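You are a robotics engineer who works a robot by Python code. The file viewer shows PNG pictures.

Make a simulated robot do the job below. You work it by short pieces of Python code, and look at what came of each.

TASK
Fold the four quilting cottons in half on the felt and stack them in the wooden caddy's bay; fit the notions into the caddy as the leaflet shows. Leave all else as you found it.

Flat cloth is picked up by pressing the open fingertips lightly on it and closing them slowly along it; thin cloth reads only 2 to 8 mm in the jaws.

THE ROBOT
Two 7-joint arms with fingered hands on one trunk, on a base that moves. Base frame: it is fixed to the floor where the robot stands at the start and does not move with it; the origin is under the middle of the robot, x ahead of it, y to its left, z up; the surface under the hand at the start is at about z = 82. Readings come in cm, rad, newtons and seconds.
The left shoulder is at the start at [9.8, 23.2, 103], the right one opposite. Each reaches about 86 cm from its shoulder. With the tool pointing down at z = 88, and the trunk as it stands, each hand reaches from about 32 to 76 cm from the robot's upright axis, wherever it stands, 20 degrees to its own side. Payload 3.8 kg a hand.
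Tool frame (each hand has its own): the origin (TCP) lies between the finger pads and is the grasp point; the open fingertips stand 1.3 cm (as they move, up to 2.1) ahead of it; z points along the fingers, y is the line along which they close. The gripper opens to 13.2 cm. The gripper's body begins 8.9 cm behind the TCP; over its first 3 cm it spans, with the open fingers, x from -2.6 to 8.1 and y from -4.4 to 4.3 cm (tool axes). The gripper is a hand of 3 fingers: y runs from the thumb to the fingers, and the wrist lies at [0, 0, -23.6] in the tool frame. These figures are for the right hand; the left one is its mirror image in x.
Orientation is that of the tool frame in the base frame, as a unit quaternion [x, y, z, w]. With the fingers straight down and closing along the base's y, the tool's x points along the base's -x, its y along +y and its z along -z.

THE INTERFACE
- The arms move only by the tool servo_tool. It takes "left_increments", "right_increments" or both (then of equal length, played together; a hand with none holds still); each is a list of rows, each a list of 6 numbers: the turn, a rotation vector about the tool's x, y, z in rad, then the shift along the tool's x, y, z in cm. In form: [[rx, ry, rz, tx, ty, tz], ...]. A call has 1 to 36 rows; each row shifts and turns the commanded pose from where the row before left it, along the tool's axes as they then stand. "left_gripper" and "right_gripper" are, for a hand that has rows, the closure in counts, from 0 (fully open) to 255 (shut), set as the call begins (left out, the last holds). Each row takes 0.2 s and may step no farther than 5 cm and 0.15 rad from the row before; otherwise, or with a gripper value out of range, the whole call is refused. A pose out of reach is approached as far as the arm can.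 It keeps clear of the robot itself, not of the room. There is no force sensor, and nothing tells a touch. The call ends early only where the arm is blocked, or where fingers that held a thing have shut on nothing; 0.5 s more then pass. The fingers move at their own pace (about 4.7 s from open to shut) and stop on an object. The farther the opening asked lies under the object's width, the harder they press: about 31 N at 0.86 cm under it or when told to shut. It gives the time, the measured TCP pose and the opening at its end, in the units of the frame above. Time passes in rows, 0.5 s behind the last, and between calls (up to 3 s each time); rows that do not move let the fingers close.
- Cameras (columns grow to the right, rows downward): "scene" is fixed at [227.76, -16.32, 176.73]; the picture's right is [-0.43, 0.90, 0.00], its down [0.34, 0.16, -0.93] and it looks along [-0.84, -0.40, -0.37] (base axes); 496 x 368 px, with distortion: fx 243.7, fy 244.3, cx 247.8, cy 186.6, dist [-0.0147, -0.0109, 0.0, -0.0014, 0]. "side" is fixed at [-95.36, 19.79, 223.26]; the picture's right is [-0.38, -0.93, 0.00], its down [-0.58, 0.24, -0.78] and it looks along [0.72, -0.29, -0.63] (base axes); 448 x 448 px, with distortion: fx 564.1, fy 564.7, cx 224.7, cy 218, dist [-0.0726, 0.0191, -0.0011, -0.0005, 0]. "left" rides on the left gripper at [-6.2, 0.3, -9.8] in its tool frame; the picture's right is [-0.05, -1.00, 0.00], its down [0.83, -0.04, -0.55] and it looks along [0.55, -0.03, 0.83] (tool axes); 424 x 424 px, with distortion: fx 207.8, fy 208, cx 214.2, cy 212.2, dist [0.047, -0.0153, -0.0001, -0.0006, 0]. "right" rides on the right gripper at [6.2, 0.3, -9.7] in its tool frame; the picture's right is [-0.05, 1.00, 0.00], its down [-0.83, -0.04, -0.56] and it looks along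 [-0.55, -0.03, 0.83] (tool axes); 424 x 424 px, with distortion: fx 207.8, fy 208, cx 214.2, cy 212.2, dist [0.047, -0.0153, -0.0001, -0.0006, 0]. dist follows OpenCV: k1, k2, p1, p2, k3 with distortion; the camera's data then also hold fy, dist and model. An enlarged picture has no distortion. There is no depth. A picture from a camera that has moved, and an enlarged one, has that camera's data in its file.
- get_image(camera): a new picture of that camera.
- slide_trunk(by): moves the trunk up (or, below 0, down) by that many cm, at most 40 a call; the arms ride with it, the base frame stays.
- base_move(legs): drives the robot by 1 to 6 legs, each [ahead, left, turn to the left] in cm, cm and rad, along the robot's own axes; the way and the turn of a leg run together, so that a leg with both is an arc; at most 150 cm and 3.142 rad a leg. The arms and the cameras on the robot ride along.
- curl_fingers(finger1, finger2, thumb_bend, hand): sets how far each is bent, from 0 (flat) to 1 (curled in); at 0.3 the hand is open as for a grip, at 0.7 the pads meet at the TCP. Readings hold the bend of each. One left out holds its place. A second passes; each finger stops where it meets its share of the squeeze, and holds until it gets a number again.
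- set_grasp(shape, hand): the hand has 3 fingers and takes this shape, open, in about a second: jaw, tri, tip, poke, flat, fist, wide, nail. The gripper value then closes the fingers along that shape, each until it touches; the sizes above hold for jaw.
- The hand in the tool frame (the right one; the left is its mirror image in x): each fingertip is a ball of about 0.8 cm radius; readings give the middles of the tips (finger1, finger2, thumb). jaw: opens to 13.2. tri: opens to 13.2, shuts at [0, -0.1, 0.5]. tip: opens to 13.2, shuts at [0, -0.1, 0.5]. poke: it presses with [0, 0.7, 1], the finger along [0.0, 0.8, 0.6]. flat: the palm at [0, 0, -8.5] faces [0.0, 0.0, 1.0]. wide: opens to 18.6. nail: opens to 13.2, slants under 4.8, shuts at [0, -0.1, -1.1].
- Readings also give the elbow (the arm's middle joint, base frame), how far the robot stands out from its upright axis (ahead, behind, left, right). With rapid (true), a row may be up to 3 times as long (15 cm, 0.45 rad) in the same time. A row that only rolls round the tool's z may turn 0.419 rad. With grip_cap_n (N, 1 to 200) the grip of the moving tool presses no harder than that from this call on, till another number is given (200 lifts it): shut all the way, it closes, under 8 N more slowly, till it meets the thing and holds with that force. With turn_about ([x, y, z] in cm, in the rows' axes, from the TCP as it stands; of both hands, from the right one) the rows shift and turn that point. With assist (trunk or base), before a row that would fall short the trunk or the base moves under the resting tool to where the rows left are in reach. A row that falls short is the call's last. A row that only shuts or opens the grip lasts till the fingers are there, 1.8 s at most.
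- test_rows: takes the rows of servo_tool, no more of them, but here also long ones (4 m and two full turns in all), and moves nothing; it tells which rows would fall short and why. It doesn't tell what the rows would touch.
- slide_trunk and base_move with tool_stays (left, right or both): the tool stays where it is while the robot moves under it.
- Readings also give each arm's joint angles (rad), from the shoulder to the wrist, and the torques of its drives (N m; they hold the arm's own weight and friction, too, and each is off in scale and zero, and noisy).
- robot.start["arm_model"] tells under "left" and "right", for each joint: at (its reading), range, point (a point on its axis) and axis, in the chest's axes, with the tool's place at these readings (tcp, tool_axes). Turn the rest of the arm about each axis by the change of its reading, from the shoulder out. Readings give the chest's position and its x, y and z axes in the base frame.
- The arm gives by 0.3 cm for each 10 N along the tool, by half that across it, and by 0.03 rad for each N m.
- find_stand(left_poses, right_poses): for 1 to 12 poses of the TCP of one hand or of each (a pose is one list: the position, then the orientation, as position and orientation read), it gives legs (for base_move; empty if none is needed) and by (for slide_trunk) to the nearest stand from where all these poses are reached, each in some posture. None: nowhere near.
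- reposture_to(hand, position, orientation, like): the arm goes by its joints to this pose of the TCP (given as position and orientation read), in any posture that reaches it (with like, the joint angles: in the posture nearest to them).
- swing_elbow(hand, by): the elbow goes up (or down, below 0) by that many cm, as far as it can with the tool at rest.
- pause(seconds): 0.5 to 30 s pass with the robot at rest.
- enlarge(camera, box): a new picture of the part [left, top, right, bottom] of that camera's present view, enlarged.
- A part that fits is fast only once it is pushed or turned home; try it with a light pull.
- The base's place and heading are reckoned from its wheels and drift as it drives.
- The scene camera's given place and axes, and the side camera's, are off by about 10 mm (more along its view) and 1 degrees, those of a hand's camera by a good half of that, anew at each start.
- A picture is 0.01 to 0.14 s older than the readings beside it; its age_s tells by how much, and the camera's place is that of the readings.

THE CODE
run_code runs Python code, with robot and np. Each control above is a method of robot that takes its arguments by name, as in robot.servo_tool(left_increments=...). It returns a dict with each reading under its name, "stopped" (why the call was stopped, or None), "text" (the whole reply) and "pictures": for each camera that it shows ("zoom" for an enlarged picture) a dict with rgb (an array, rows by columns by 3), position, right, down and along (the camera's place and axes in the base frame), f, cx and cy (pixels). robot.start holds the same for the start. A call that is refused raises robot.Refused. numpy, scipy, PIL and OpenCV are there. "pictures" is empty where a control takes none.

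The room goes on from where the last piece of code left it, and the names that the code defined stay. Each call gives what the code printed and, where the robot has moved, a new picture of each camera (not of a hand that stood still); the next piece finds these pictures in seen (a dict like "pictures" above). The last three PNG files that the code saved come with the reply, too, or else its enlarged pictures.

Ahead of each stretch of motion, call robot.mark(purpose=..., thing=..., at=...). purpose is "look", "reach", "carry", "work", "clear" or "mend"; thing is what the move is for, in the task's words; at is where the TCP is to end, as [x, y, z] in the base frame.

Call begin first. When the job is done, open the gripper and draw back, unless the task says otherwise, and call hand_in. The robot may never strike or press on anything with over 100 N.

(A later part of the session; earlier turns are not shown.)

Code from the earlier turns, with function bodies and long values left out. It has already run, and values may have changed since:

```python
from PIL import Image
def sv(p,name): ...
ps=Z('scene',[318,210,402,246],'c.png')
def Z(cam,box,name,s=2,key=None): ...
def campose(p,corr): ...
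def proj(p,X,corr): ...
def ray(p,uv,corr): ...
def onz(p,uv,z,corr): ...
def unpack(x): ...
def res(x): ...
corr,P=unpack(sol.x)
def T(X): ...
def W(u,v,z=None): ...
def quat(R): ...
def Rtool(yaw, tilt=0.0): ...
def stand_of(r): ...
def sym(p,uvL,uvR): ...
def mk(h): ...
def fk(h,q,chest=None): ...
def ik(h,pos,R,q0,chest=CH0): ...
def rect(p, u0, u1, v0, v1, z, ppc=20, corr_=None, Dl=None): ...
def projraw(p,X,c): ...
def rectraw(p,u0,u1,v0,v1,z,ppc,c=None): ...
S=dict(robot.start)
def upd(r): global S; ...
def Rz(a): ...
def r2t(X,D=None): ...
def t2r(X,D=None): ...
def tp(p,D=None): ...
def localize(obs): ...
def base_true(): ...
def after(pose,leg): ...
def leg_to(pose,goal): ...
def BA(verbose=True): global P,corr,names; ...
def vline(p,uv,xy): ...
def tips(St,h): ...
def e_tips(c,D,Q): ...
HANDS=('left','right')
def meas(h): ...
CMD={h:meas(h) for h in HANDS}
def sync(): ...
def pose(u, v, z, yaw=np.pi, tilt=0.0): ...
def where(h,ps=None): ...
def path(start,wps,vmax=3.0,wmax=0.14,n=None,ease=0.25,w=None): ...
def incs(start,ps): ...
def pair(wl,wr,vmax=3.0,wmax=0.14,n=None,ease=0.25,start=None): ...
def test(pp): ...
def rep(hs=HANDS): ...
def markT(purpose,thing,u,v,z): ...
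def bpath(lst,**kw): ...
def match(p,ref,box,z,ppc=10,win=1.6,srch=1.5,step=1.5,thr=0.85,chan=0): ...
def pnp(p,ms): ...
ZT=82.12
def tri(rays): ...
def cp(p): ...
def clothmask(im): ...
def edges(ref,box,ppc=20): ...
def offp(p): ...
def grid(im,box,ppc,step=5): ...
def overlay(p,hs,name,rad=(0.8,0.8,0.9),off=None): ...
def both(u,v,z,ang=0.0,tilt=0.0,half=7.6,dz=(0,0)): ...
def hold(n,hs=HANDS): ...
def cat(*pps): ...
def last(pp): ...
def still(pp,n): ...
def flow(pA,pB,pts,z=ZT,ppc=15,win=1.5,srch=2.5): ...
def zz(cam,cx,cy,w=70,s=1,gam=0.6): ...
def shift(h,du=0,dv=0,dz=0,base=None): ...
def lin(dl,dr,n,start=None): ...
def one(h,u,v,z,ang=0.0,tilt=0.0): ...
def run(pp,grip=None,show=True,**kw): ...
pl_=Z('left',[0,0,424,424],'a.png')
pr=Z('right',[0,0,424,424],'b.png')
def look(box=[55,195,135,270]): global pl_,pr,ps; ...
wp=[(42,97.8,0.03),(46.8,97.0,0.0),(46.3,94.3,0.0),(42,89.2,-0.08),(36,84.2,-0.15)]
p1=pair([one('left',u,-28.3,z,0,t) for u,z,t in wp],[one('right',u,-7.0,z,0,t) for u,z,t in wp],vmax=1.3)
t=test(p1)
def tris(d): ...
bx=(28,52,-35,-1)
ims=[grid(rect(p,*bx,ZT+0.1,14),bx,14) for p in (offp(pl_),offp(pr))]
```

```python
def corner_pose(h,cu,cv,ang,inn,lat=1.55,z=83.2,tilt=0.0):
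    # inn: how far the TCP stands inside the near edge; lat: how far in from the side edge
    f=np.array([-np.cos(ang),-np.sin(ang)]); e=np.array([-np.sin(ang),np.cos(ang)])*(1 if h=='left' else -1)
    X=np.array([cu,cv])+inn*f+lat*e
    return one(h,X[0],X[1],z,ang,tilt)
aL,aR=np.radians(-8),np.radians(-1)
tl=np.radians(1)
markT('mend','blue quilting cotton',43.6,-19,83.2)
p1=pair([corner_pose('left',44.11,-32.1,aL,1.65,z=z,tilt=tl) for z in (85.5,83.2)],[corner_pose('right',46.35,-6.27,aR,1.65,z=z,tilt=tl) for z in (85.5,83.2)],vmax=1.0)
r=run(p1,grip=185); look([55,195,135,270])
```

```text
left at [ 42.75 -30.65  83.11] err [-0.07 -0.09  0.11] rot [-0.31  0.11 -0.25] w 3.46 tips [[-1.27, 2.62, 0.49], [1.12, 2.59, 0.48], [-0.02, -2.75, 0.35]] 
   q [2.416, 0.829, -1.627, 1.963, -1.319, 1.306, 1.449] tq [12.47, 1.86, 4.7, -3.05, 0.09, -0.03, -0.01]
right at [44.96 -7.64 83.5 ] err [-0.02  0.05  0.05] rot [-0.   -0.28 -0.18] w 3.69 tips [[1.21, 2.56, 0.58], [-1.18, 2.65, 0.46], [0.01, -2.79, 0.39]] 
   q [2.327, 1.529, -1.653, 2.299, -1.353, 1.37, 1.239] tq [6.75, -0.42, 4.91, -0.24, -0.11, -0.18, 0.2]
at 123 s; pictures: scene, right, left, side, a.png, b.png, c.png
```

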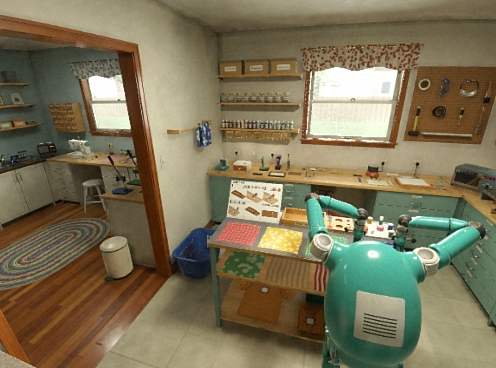

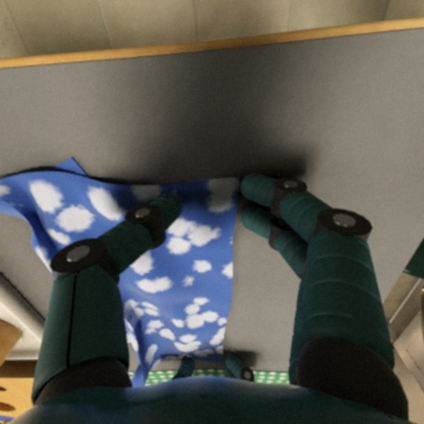

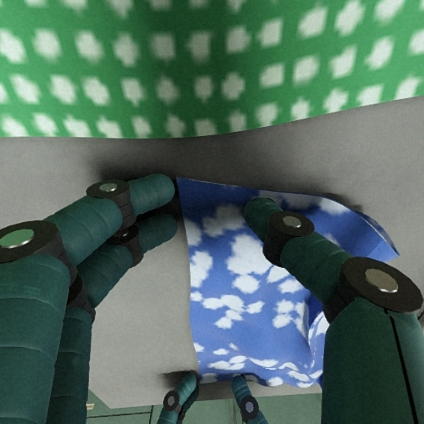

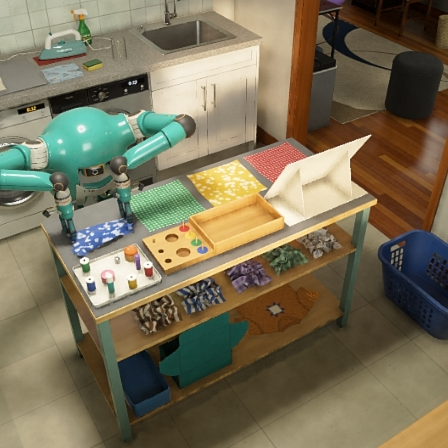

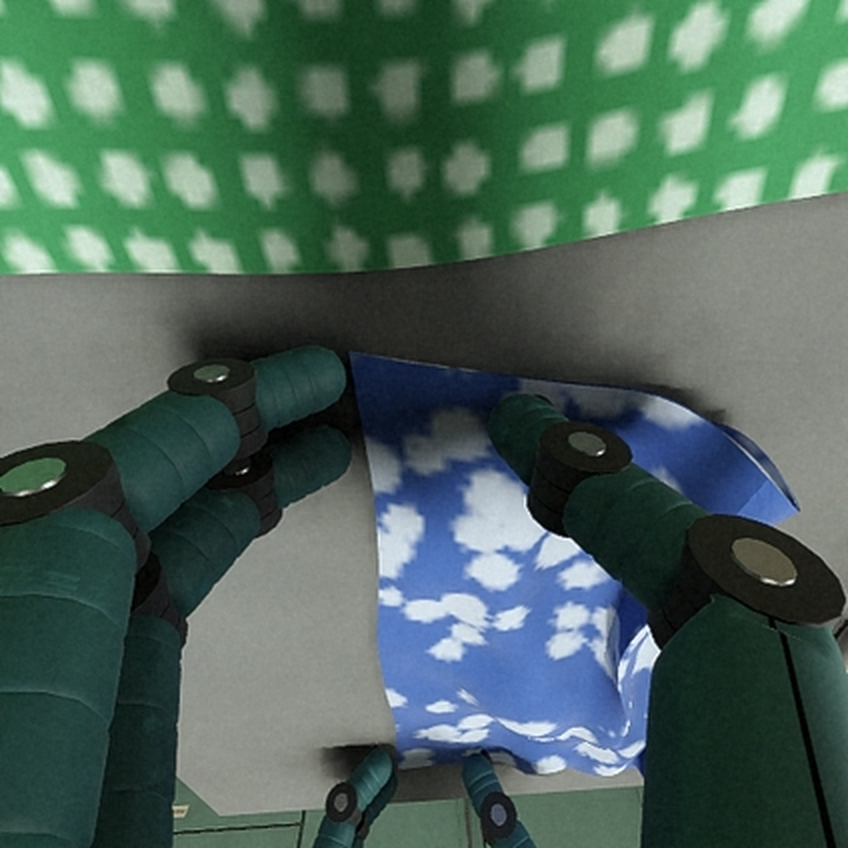

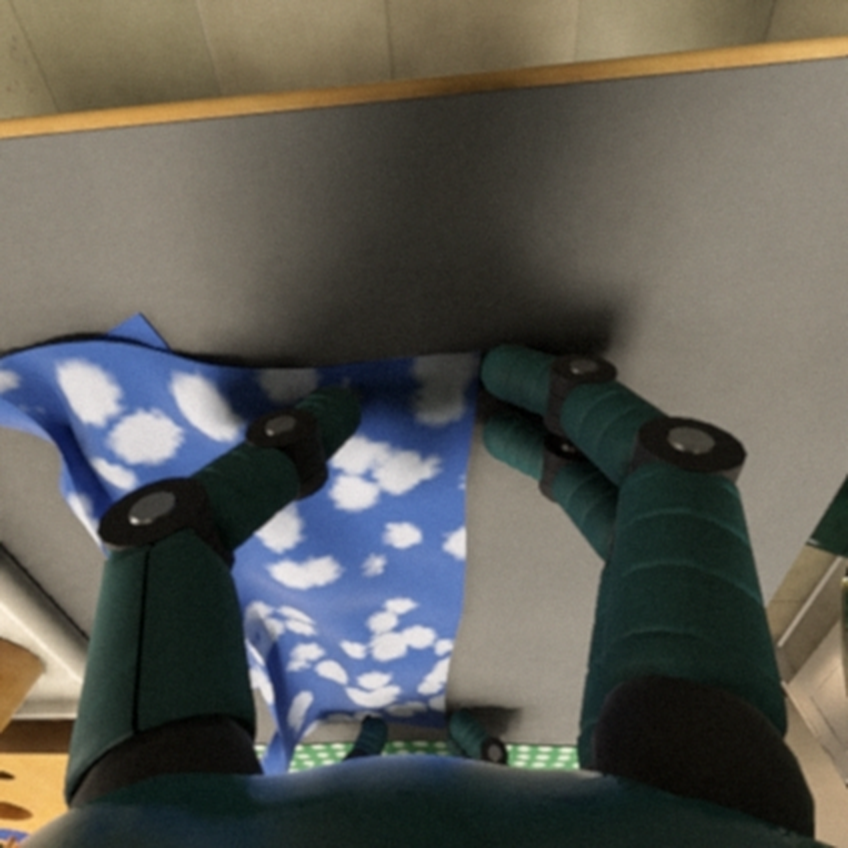

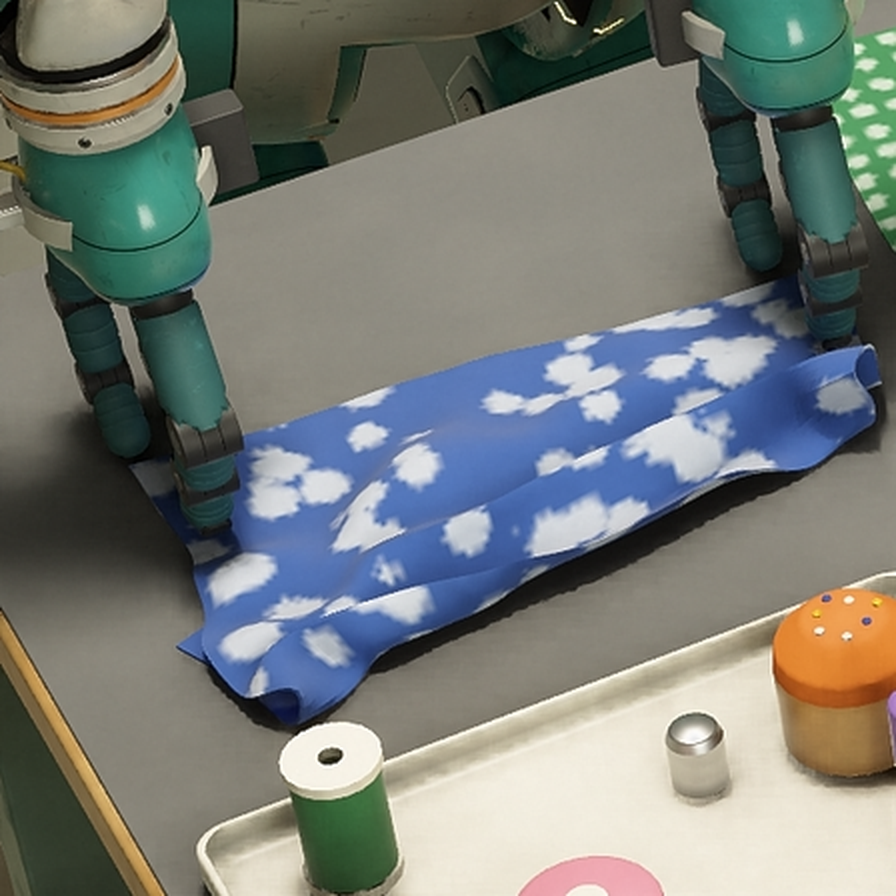

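```python
def fwd(h,d,dz=0.0,base=None):
    p,R=CMD[h] if base is None else base
    f=-R[:,1].copy(); f[2]=0; f/=np.linalg.norm(f); return (p+d*f+np.array([0,0,dz]),R)
n=6
p1={h:[fwd(h,1.5*(i+1)/n,{'left':-0.02,'right':-0.05}[h]) for i in range(n)] for h in HANDS}
r=run(cat(p1,still(p1,2)),grip=255); print(S['time']); look([55,195,135,270])
```

```text
left at [ 41.42 -30.44  83.16] err [ 0.08 -0.05  0.18] rot [-0.06  0.04 -0.25] w 0.0 tips [[-1.15, 1.07, 0.58], [1.16, 1.06, 0.68], [0.05, -0.56, 0.43]] 
   q [2.403, 0.819, -1.625, 1.909, -1.318, 1.314, 1.405] tq [12.65, 1.95, 4.17, -3.22, -0.48, 0.14, 0.07]
right at [43.65 -7.67 83.65] err [0.18 0.04 0.25] rot [-0.16 -0.3  -0.18] w 0.32 tips [[1.18, 1.3, 0.53], [-1.2, 1.36, 0.68], [0.01, -1.22, 0.5]] 
   q [2.318, 1.508, -1.648, 2.246, -1.347, 1.375, 1.208] tq [6.73, 0.06, 3.97, -1.39, -0.68, -0.24, 0.08]
124.8
at 125 s; pictures: scene, right, left, side, a.png, b.png, c.png
```

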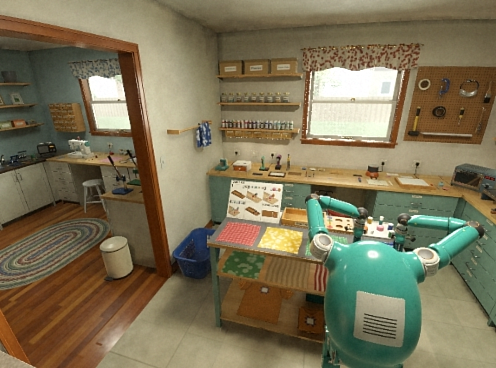

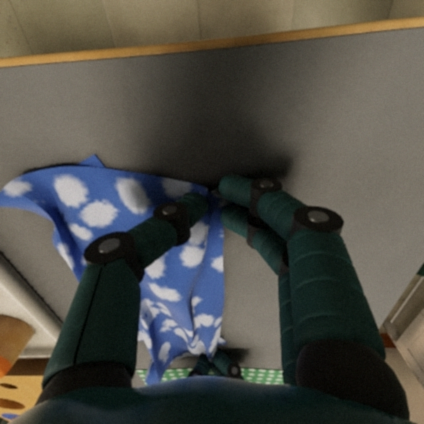

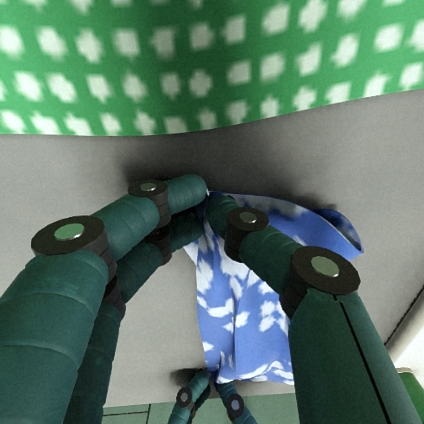

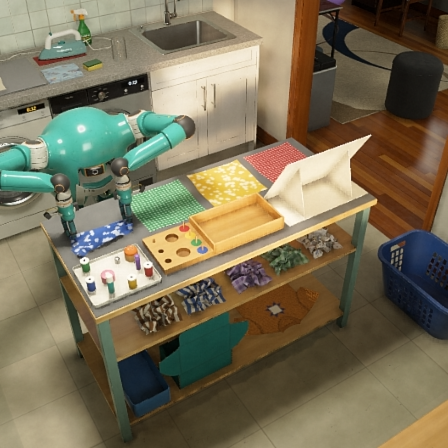

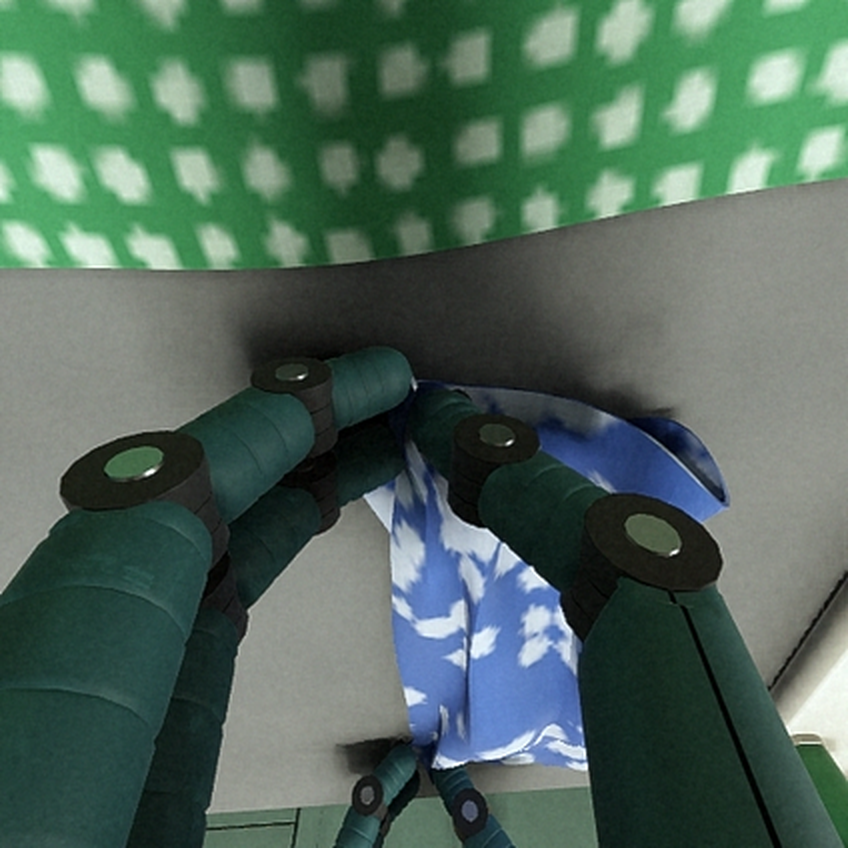

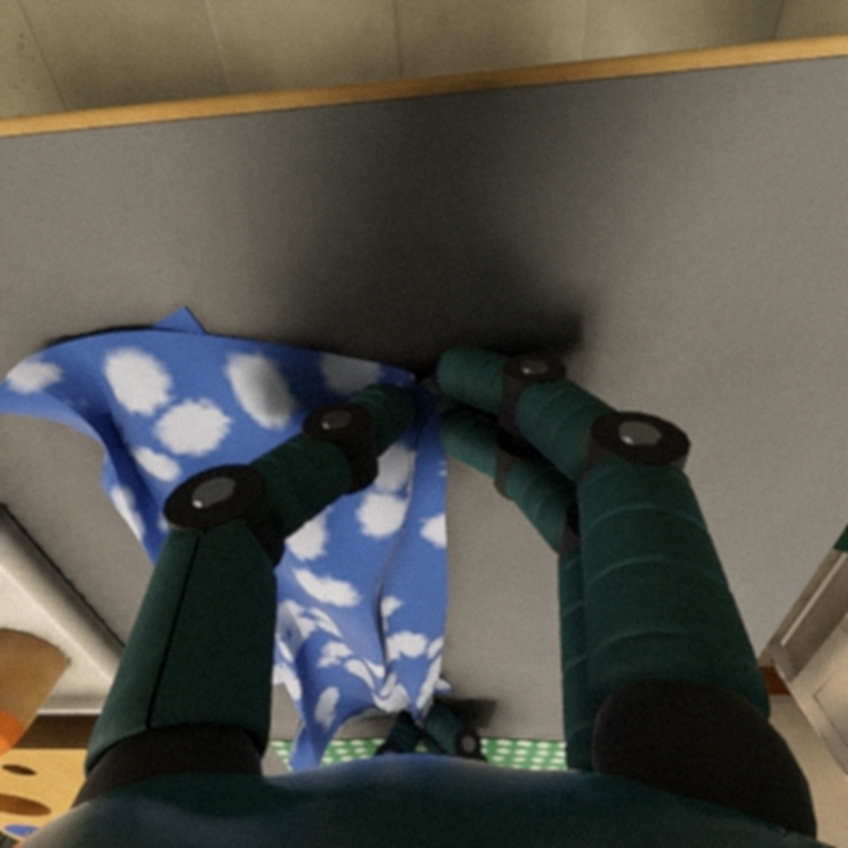

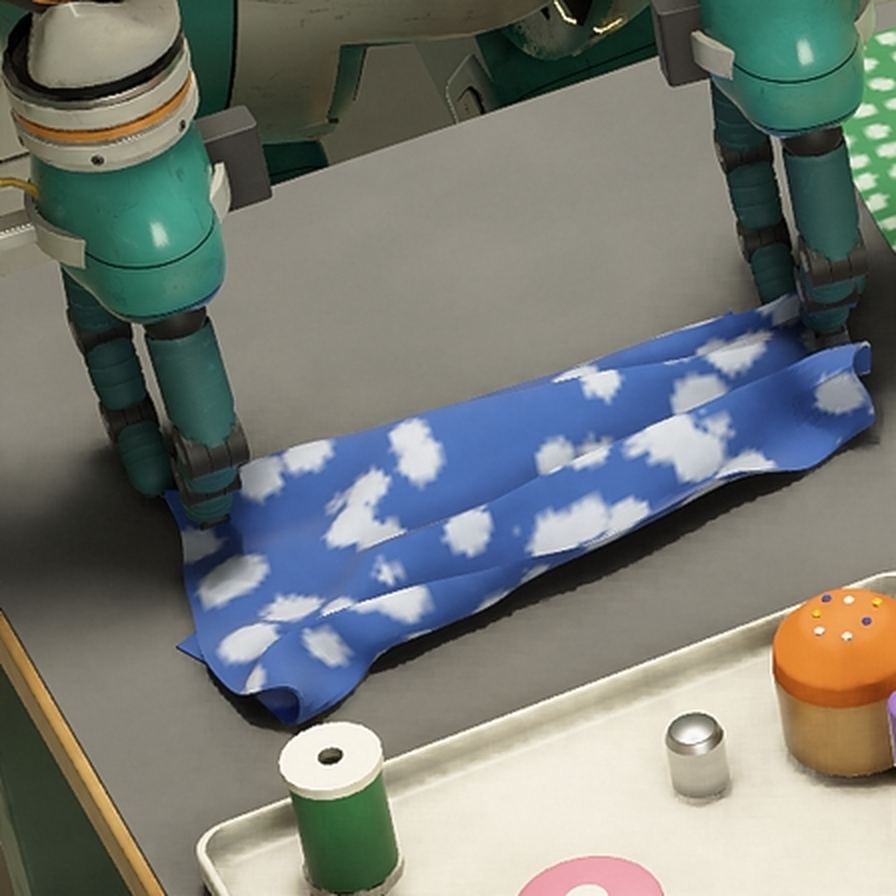

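```python
markT('mend','blue quilting cotton',43,-19,88.5)
p1=pair([shift('left',0,0,1.5),shift('left',0.5,0,5)],[shift('right',0,0,1.5),shift('right',0.2,0,5)],vmax=0.8)
r=run(p1,grip=255); look([55,195,135,270])
```

```text
left at [ 41.71 -30.39  87.96] err [-0.14 -0.05 -0.02] rot [-0.22  0.04 -0.09] w 0.0 tips [[-1.24, 0.84, 0.55], [1.22, 1.04, 0.53], [0.04, -0.5, 0.46]] 
   q [2.492, 0.845, -1.59, 1.892, -1.216, 1.379, 1.377] tq [13.6, 2.78, 5.28, -2.74, 0.02, 0.51, 0.1]
right at [43.64 -7.63 88.32] err [-0.04  0.03 -0.08] rot [-0.09 -0.21 -0.18] w 0.12 tips [[1.26, 0.62, 0.37], [-1.26, 0.57, 0.42], [-0.01, -0.3, 0.15]] 
   q [2.435, 1.527, -1.625, 2.211, -1.234, 1.466, 1.176] tq [8.96, 0.31, 5.79, -1.68, -0.1, 0.36, 0.09]
at 127 s; pictures: scene, right, left, side, a.png, b.png, c.png
```

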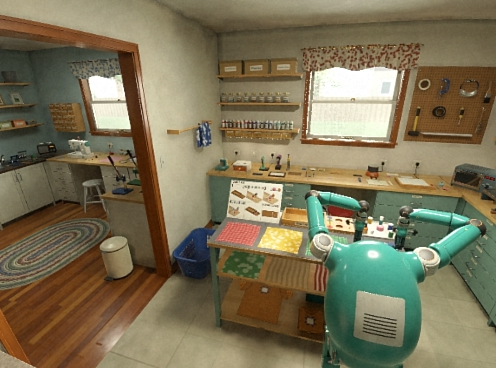

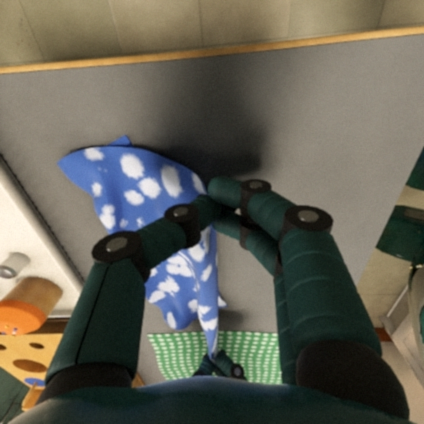

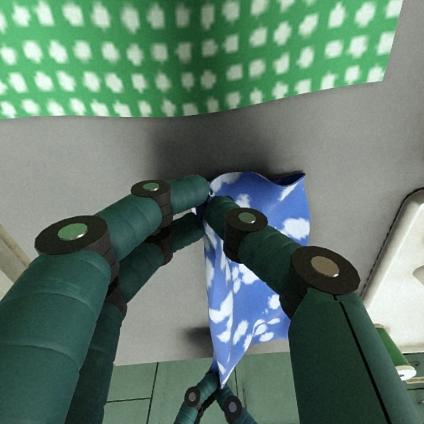

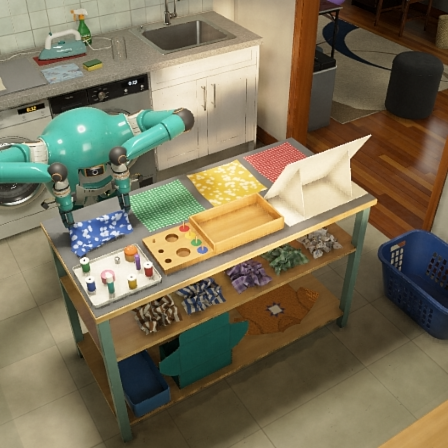

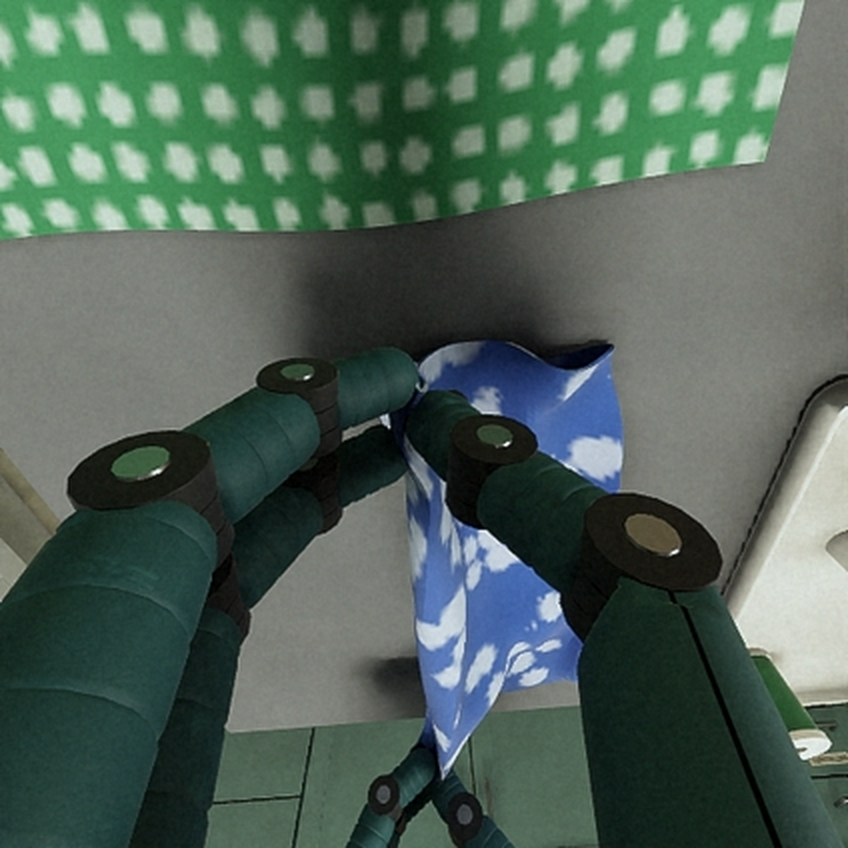

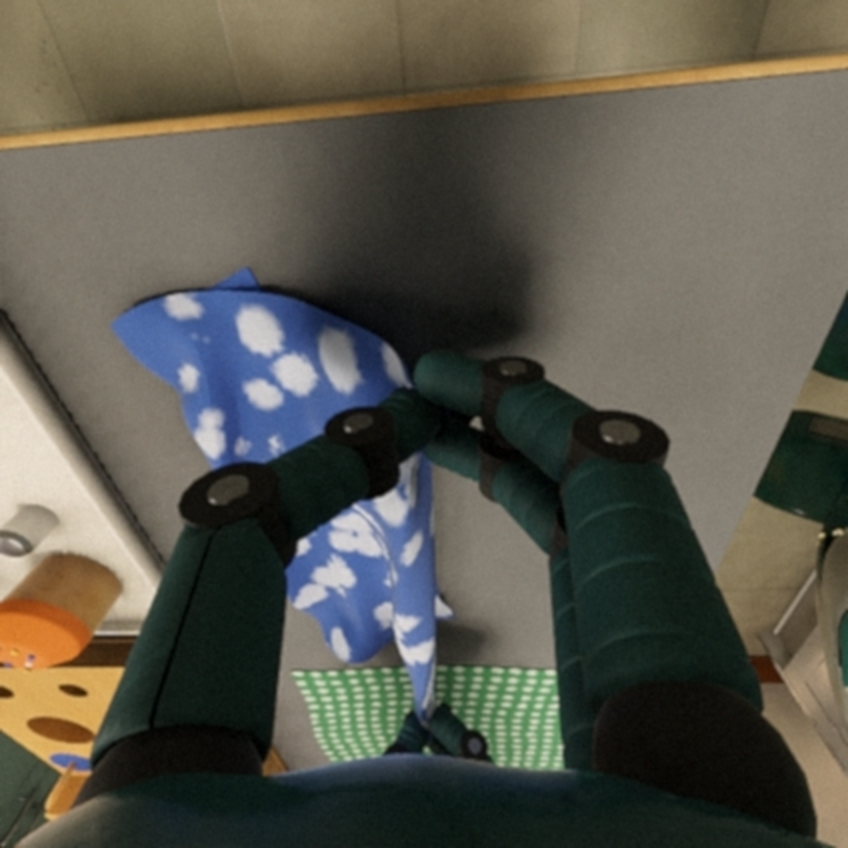

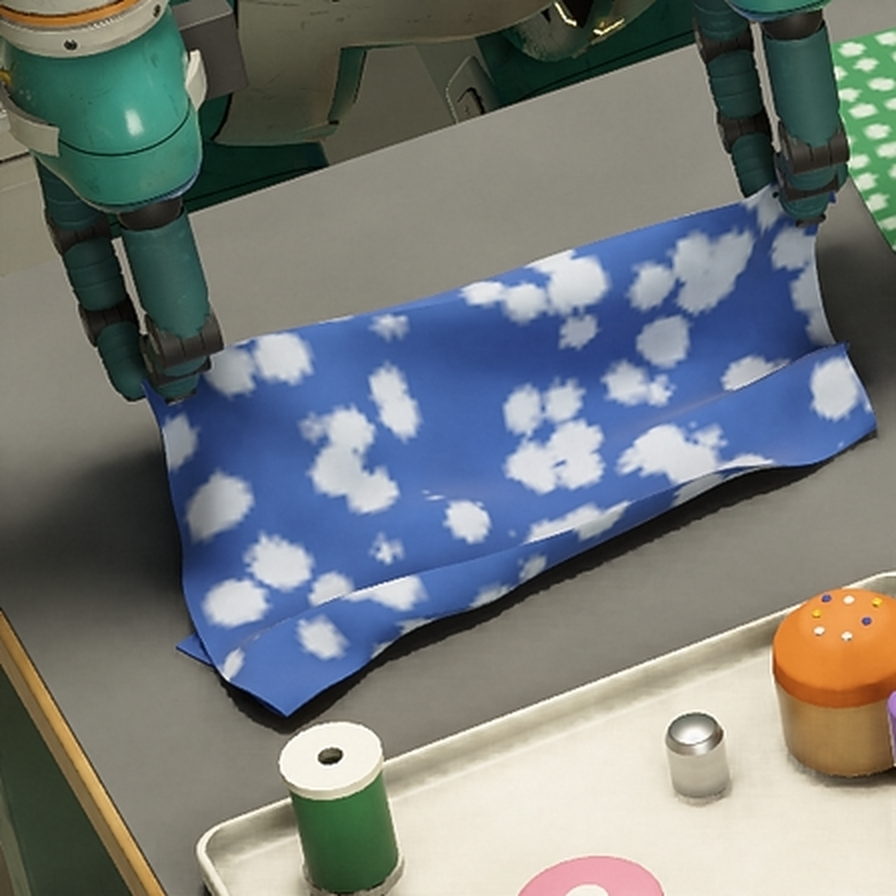

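```python
hv=(-29.2,-6.65)
wp=[(42,96,0.05),(36,104,0.15),(32,108.3,0.25)]
p1=pair([one('left',u,hv[0],z,0,t) for u,z,t in wp],[one('right',u,hv[1],z,0,t) for u,z,t in wp],vmax=2.0)
print(np.linalg.norm(CMD['left'][0]-CMD['right'][0]),[round(float(np.linalg.norm(a[0]-b[0])),2) for a,b in zip(p1['left'],p1['right'])])
t=test(p1); print(len(p1['left']),t[:200])
if 'every row' in t:
    markT('mend','blue quilting cotton',32,-18,108.3)
    r=run(p1)
look([50,165,150,265])
```

```text
22.78834145688832 [22.78, 22.76, 22.74, 22.74, 22.78, 22.86, 22.97, 23.01, 23.0, 22.96, 22.92, 22.9, 22.9, 22.9, 22.9, 22.9, 22.9]
17 every row is in reach
left fingertips at the last pose, as now bent (base frame): [[77.5, -13.6, 107.3], [77.1, -11.2, 107.2], [76.0, -12.7, 107.7]]
right fingertips at the last pose, as now bent (bas
left at [ 32.12 -29.42 108.11] err [-0.04  0.03  0.01] rot [-0.01 -0.15  0.09] w 0.0 tips [[-1.24, 0.84, 0.55], [1.22, 1.04, 0.53], [0.04, -0.5, 0.46]] 
   q [2.751, 0.752, -1.506, 1.335, -1.19, 1.681, 1.176] tq [13.69, 4.27, 4.2, -4.66, -0.45, 0.81, 0.03]
right at [ 32.29  -6.61 108.49] err [ 0.01 -0.06 -0.06] rot [-0.22 -0.37  0.27] w 0.13 tips [[1.26, 0.62, 0.37], [-1.26, 0.57, 0.42], [-0.01, -0.3, 0.15]] 
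   q [2.667, 1.344, -1.463, 1.606, -1.23, 1.785, 0.86] tq [10.57, 0.18, 4.94, -2.12, -0.71, 0.52, 0.06]
at 132 s; pictures: scene, right, left, side, a.png, b.png, c.png
```

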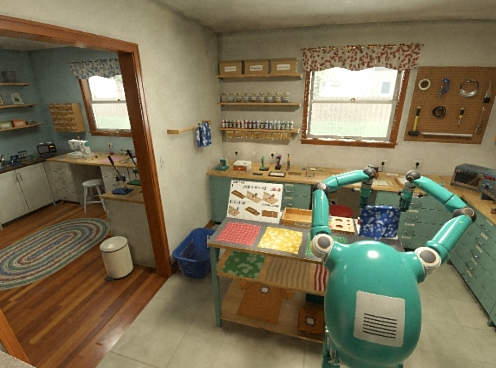

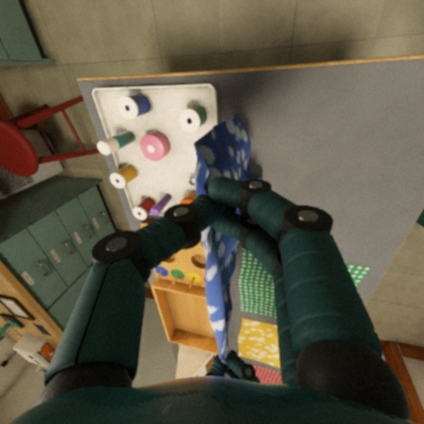

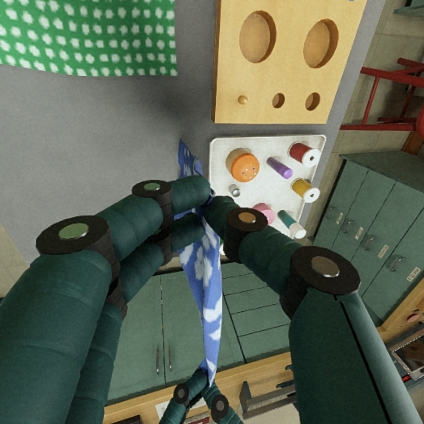

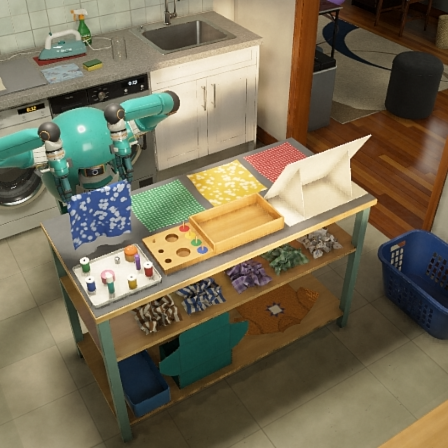

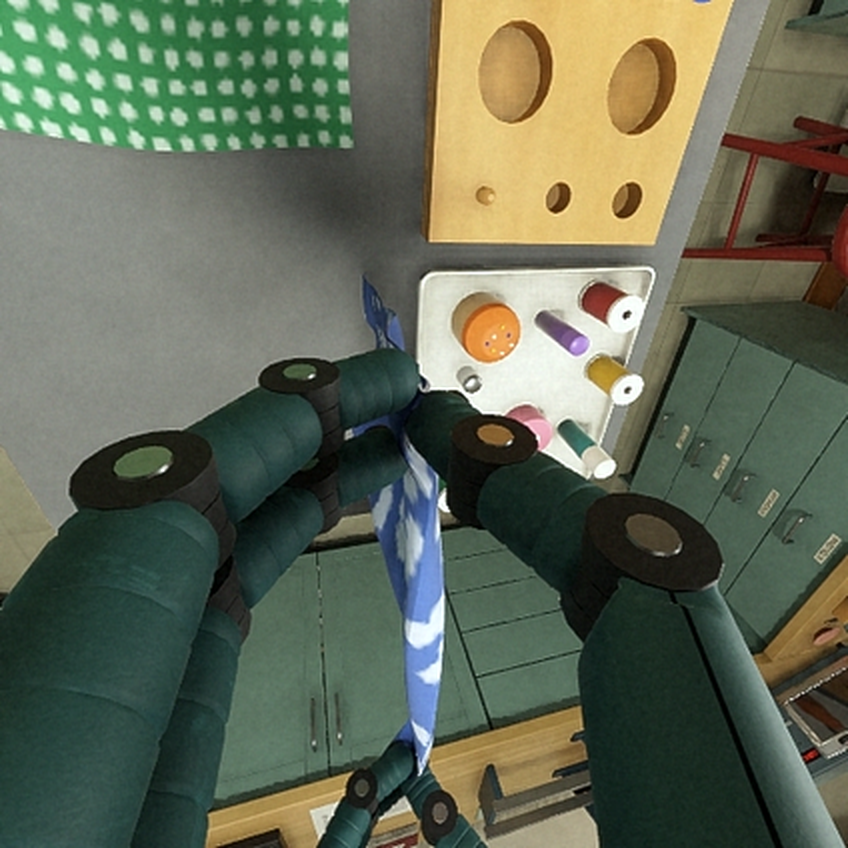

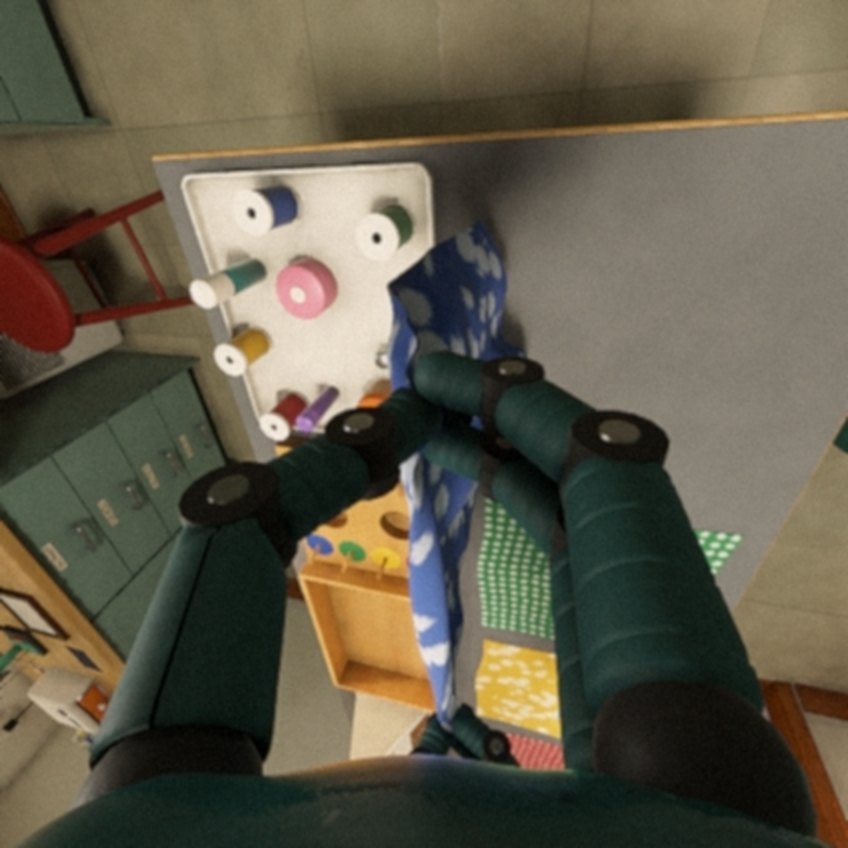

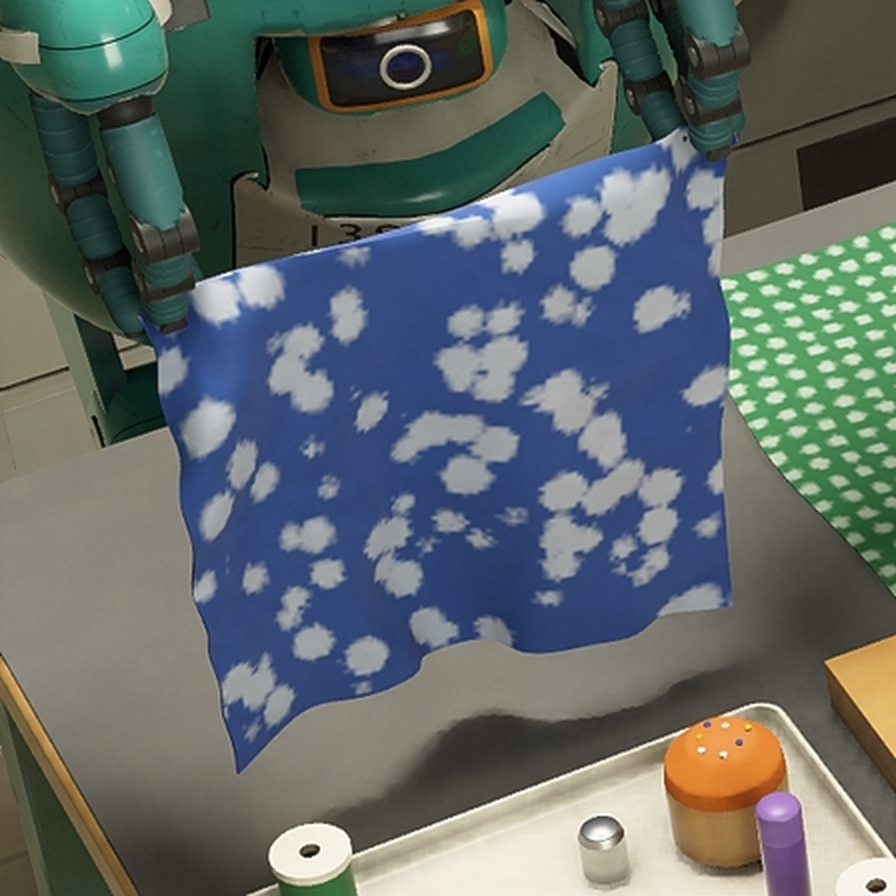

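```python
c=tris(dict(L=dict(l=(363,275),s=(732,606)),R=dict(r=(481,223),s=(239,772))))
Z('left',[160,125,260,225],'a.png');Z('right',[180,100,280,200],'b.png');Z('side',[66,215,146,260],'c.png');
```

```text
L [ 30.39 -27.03  85.11] [0.04, 0.04]
R [30.28 -5.1  85.97] [0.05, 0.05]
at 135 s; pictures: a.png, b.png, c.png
```

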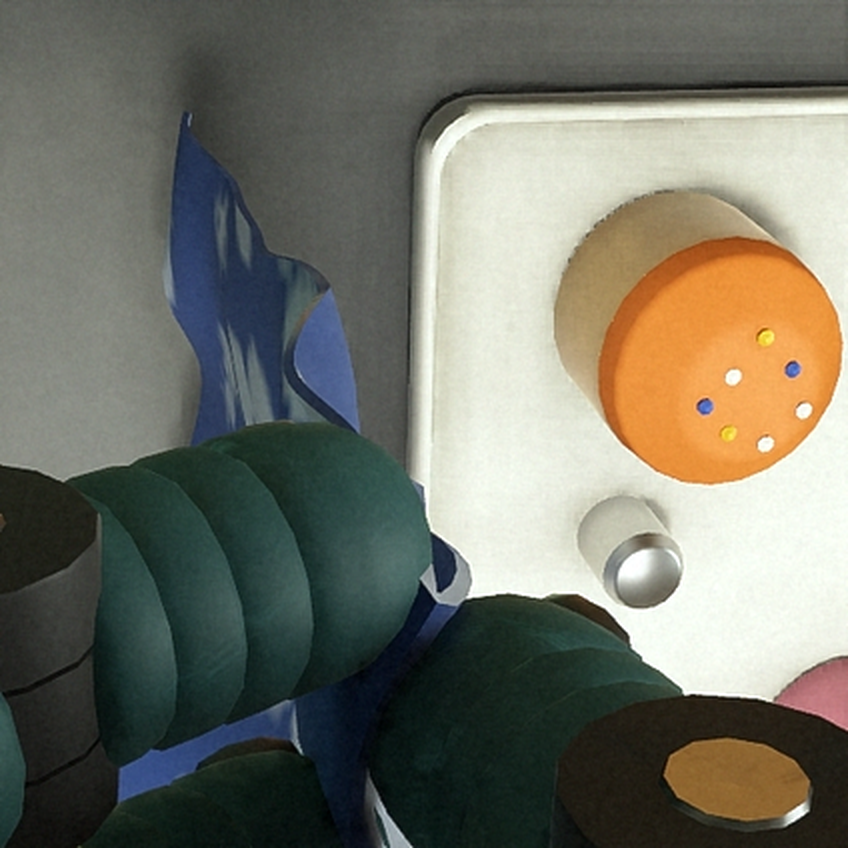

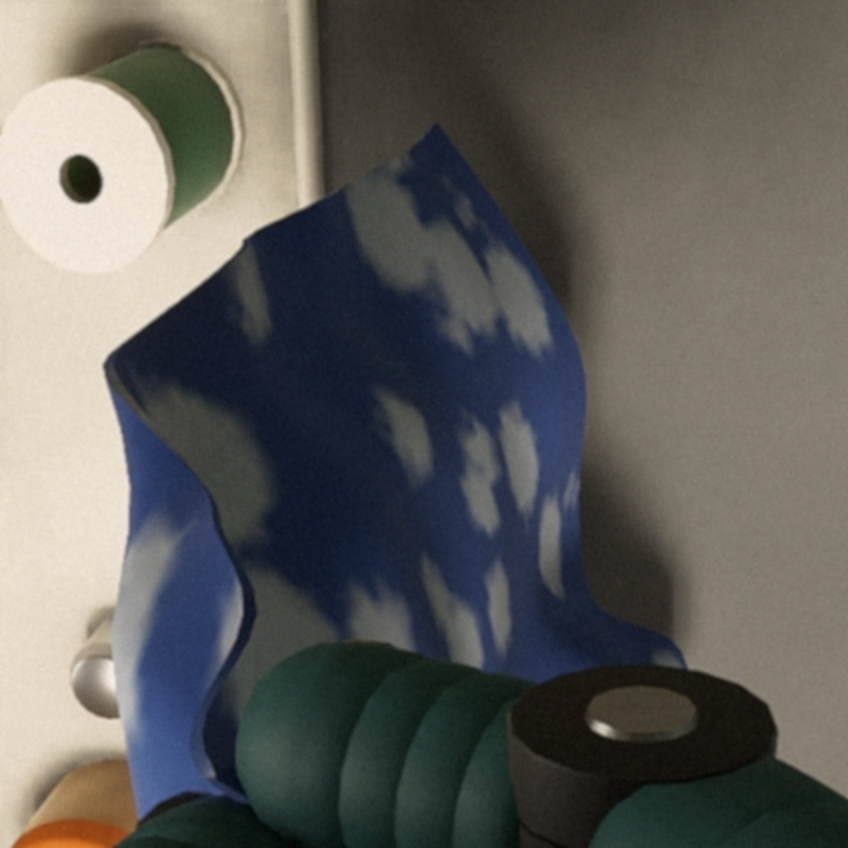

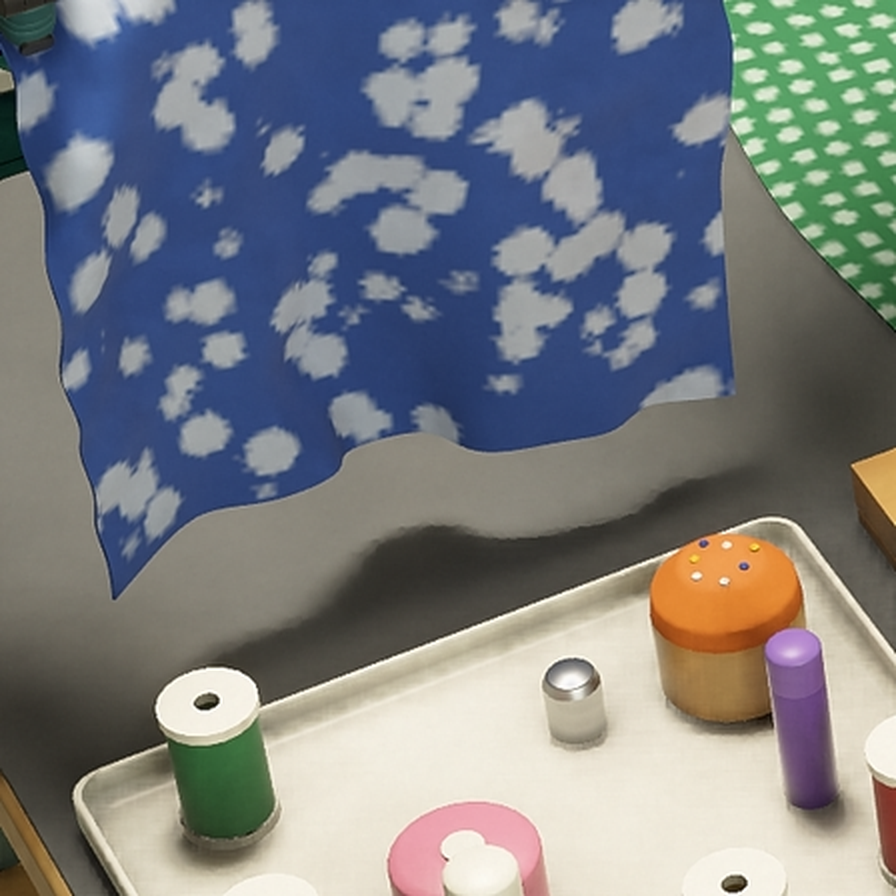

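```python
hv=(-29.0,-6.85)
wp=[(33,104.8,0.22),(40,98.5,0.1),(47.3,91.8,0.0)]
p1=pair([one('left',u,hv[0],z,0,t) for u,z,t in wp],[one('right',u,hv[1],z+0.0,0,t) for u,z,t in wp],vmax=1.5)
t=test(p1); print(len(p1['left']),t[:200])
if 'every row' in t:
    markT('work','blue quilting cotton',47.3,-18,91.8)
    r=run(p1)
look([50,180,145,270])
```

```text
22 every row is in reach
left fingertips at the last pose, as now bent (base frame): [[92.4, -9.5, 91.0], [92.0, -7.2, 91.0], [90.8, -8.7, 91.1]]
right fingertips at the last pose, as now bent (base fram
left at [ 47.41 -29.25  91.61] err [-0.04 -0.01  0.01] rot [-0.15  0.14 -0.03] w 0.0 tips [[-1.27, 0.77, 0.66], [1.2, 0.92, 0.48], [-0.04, -0.49, 0.37]] 
   q [2.601, 0.838, -1.543, 1.993, -1.1, 1.395, 1.642] tq [11.99, 3.29, 4.46, -3.45, 0.2, 0.87, 0.05]
right at [47.62 -6.76 92.  ] err [ 0.03 -0.01 -0.05] rot [-0.07 -0.03  0.13] w 0.13 tips [[1.26, 0.62, 0.37], [-1.26, 0.57, 0.42], [-0.01, -0.3, 0.15]] 
   q [2.524, 1.614, -1.569, 2.293, -1.117, 1.564, 1.183] tq [7.65, -0.13, 4.35, -1.84, -0.15, 0.65, 0.05]
at 140 s; pictures: scene, right, left, side, a.png, b.png, c.png
```

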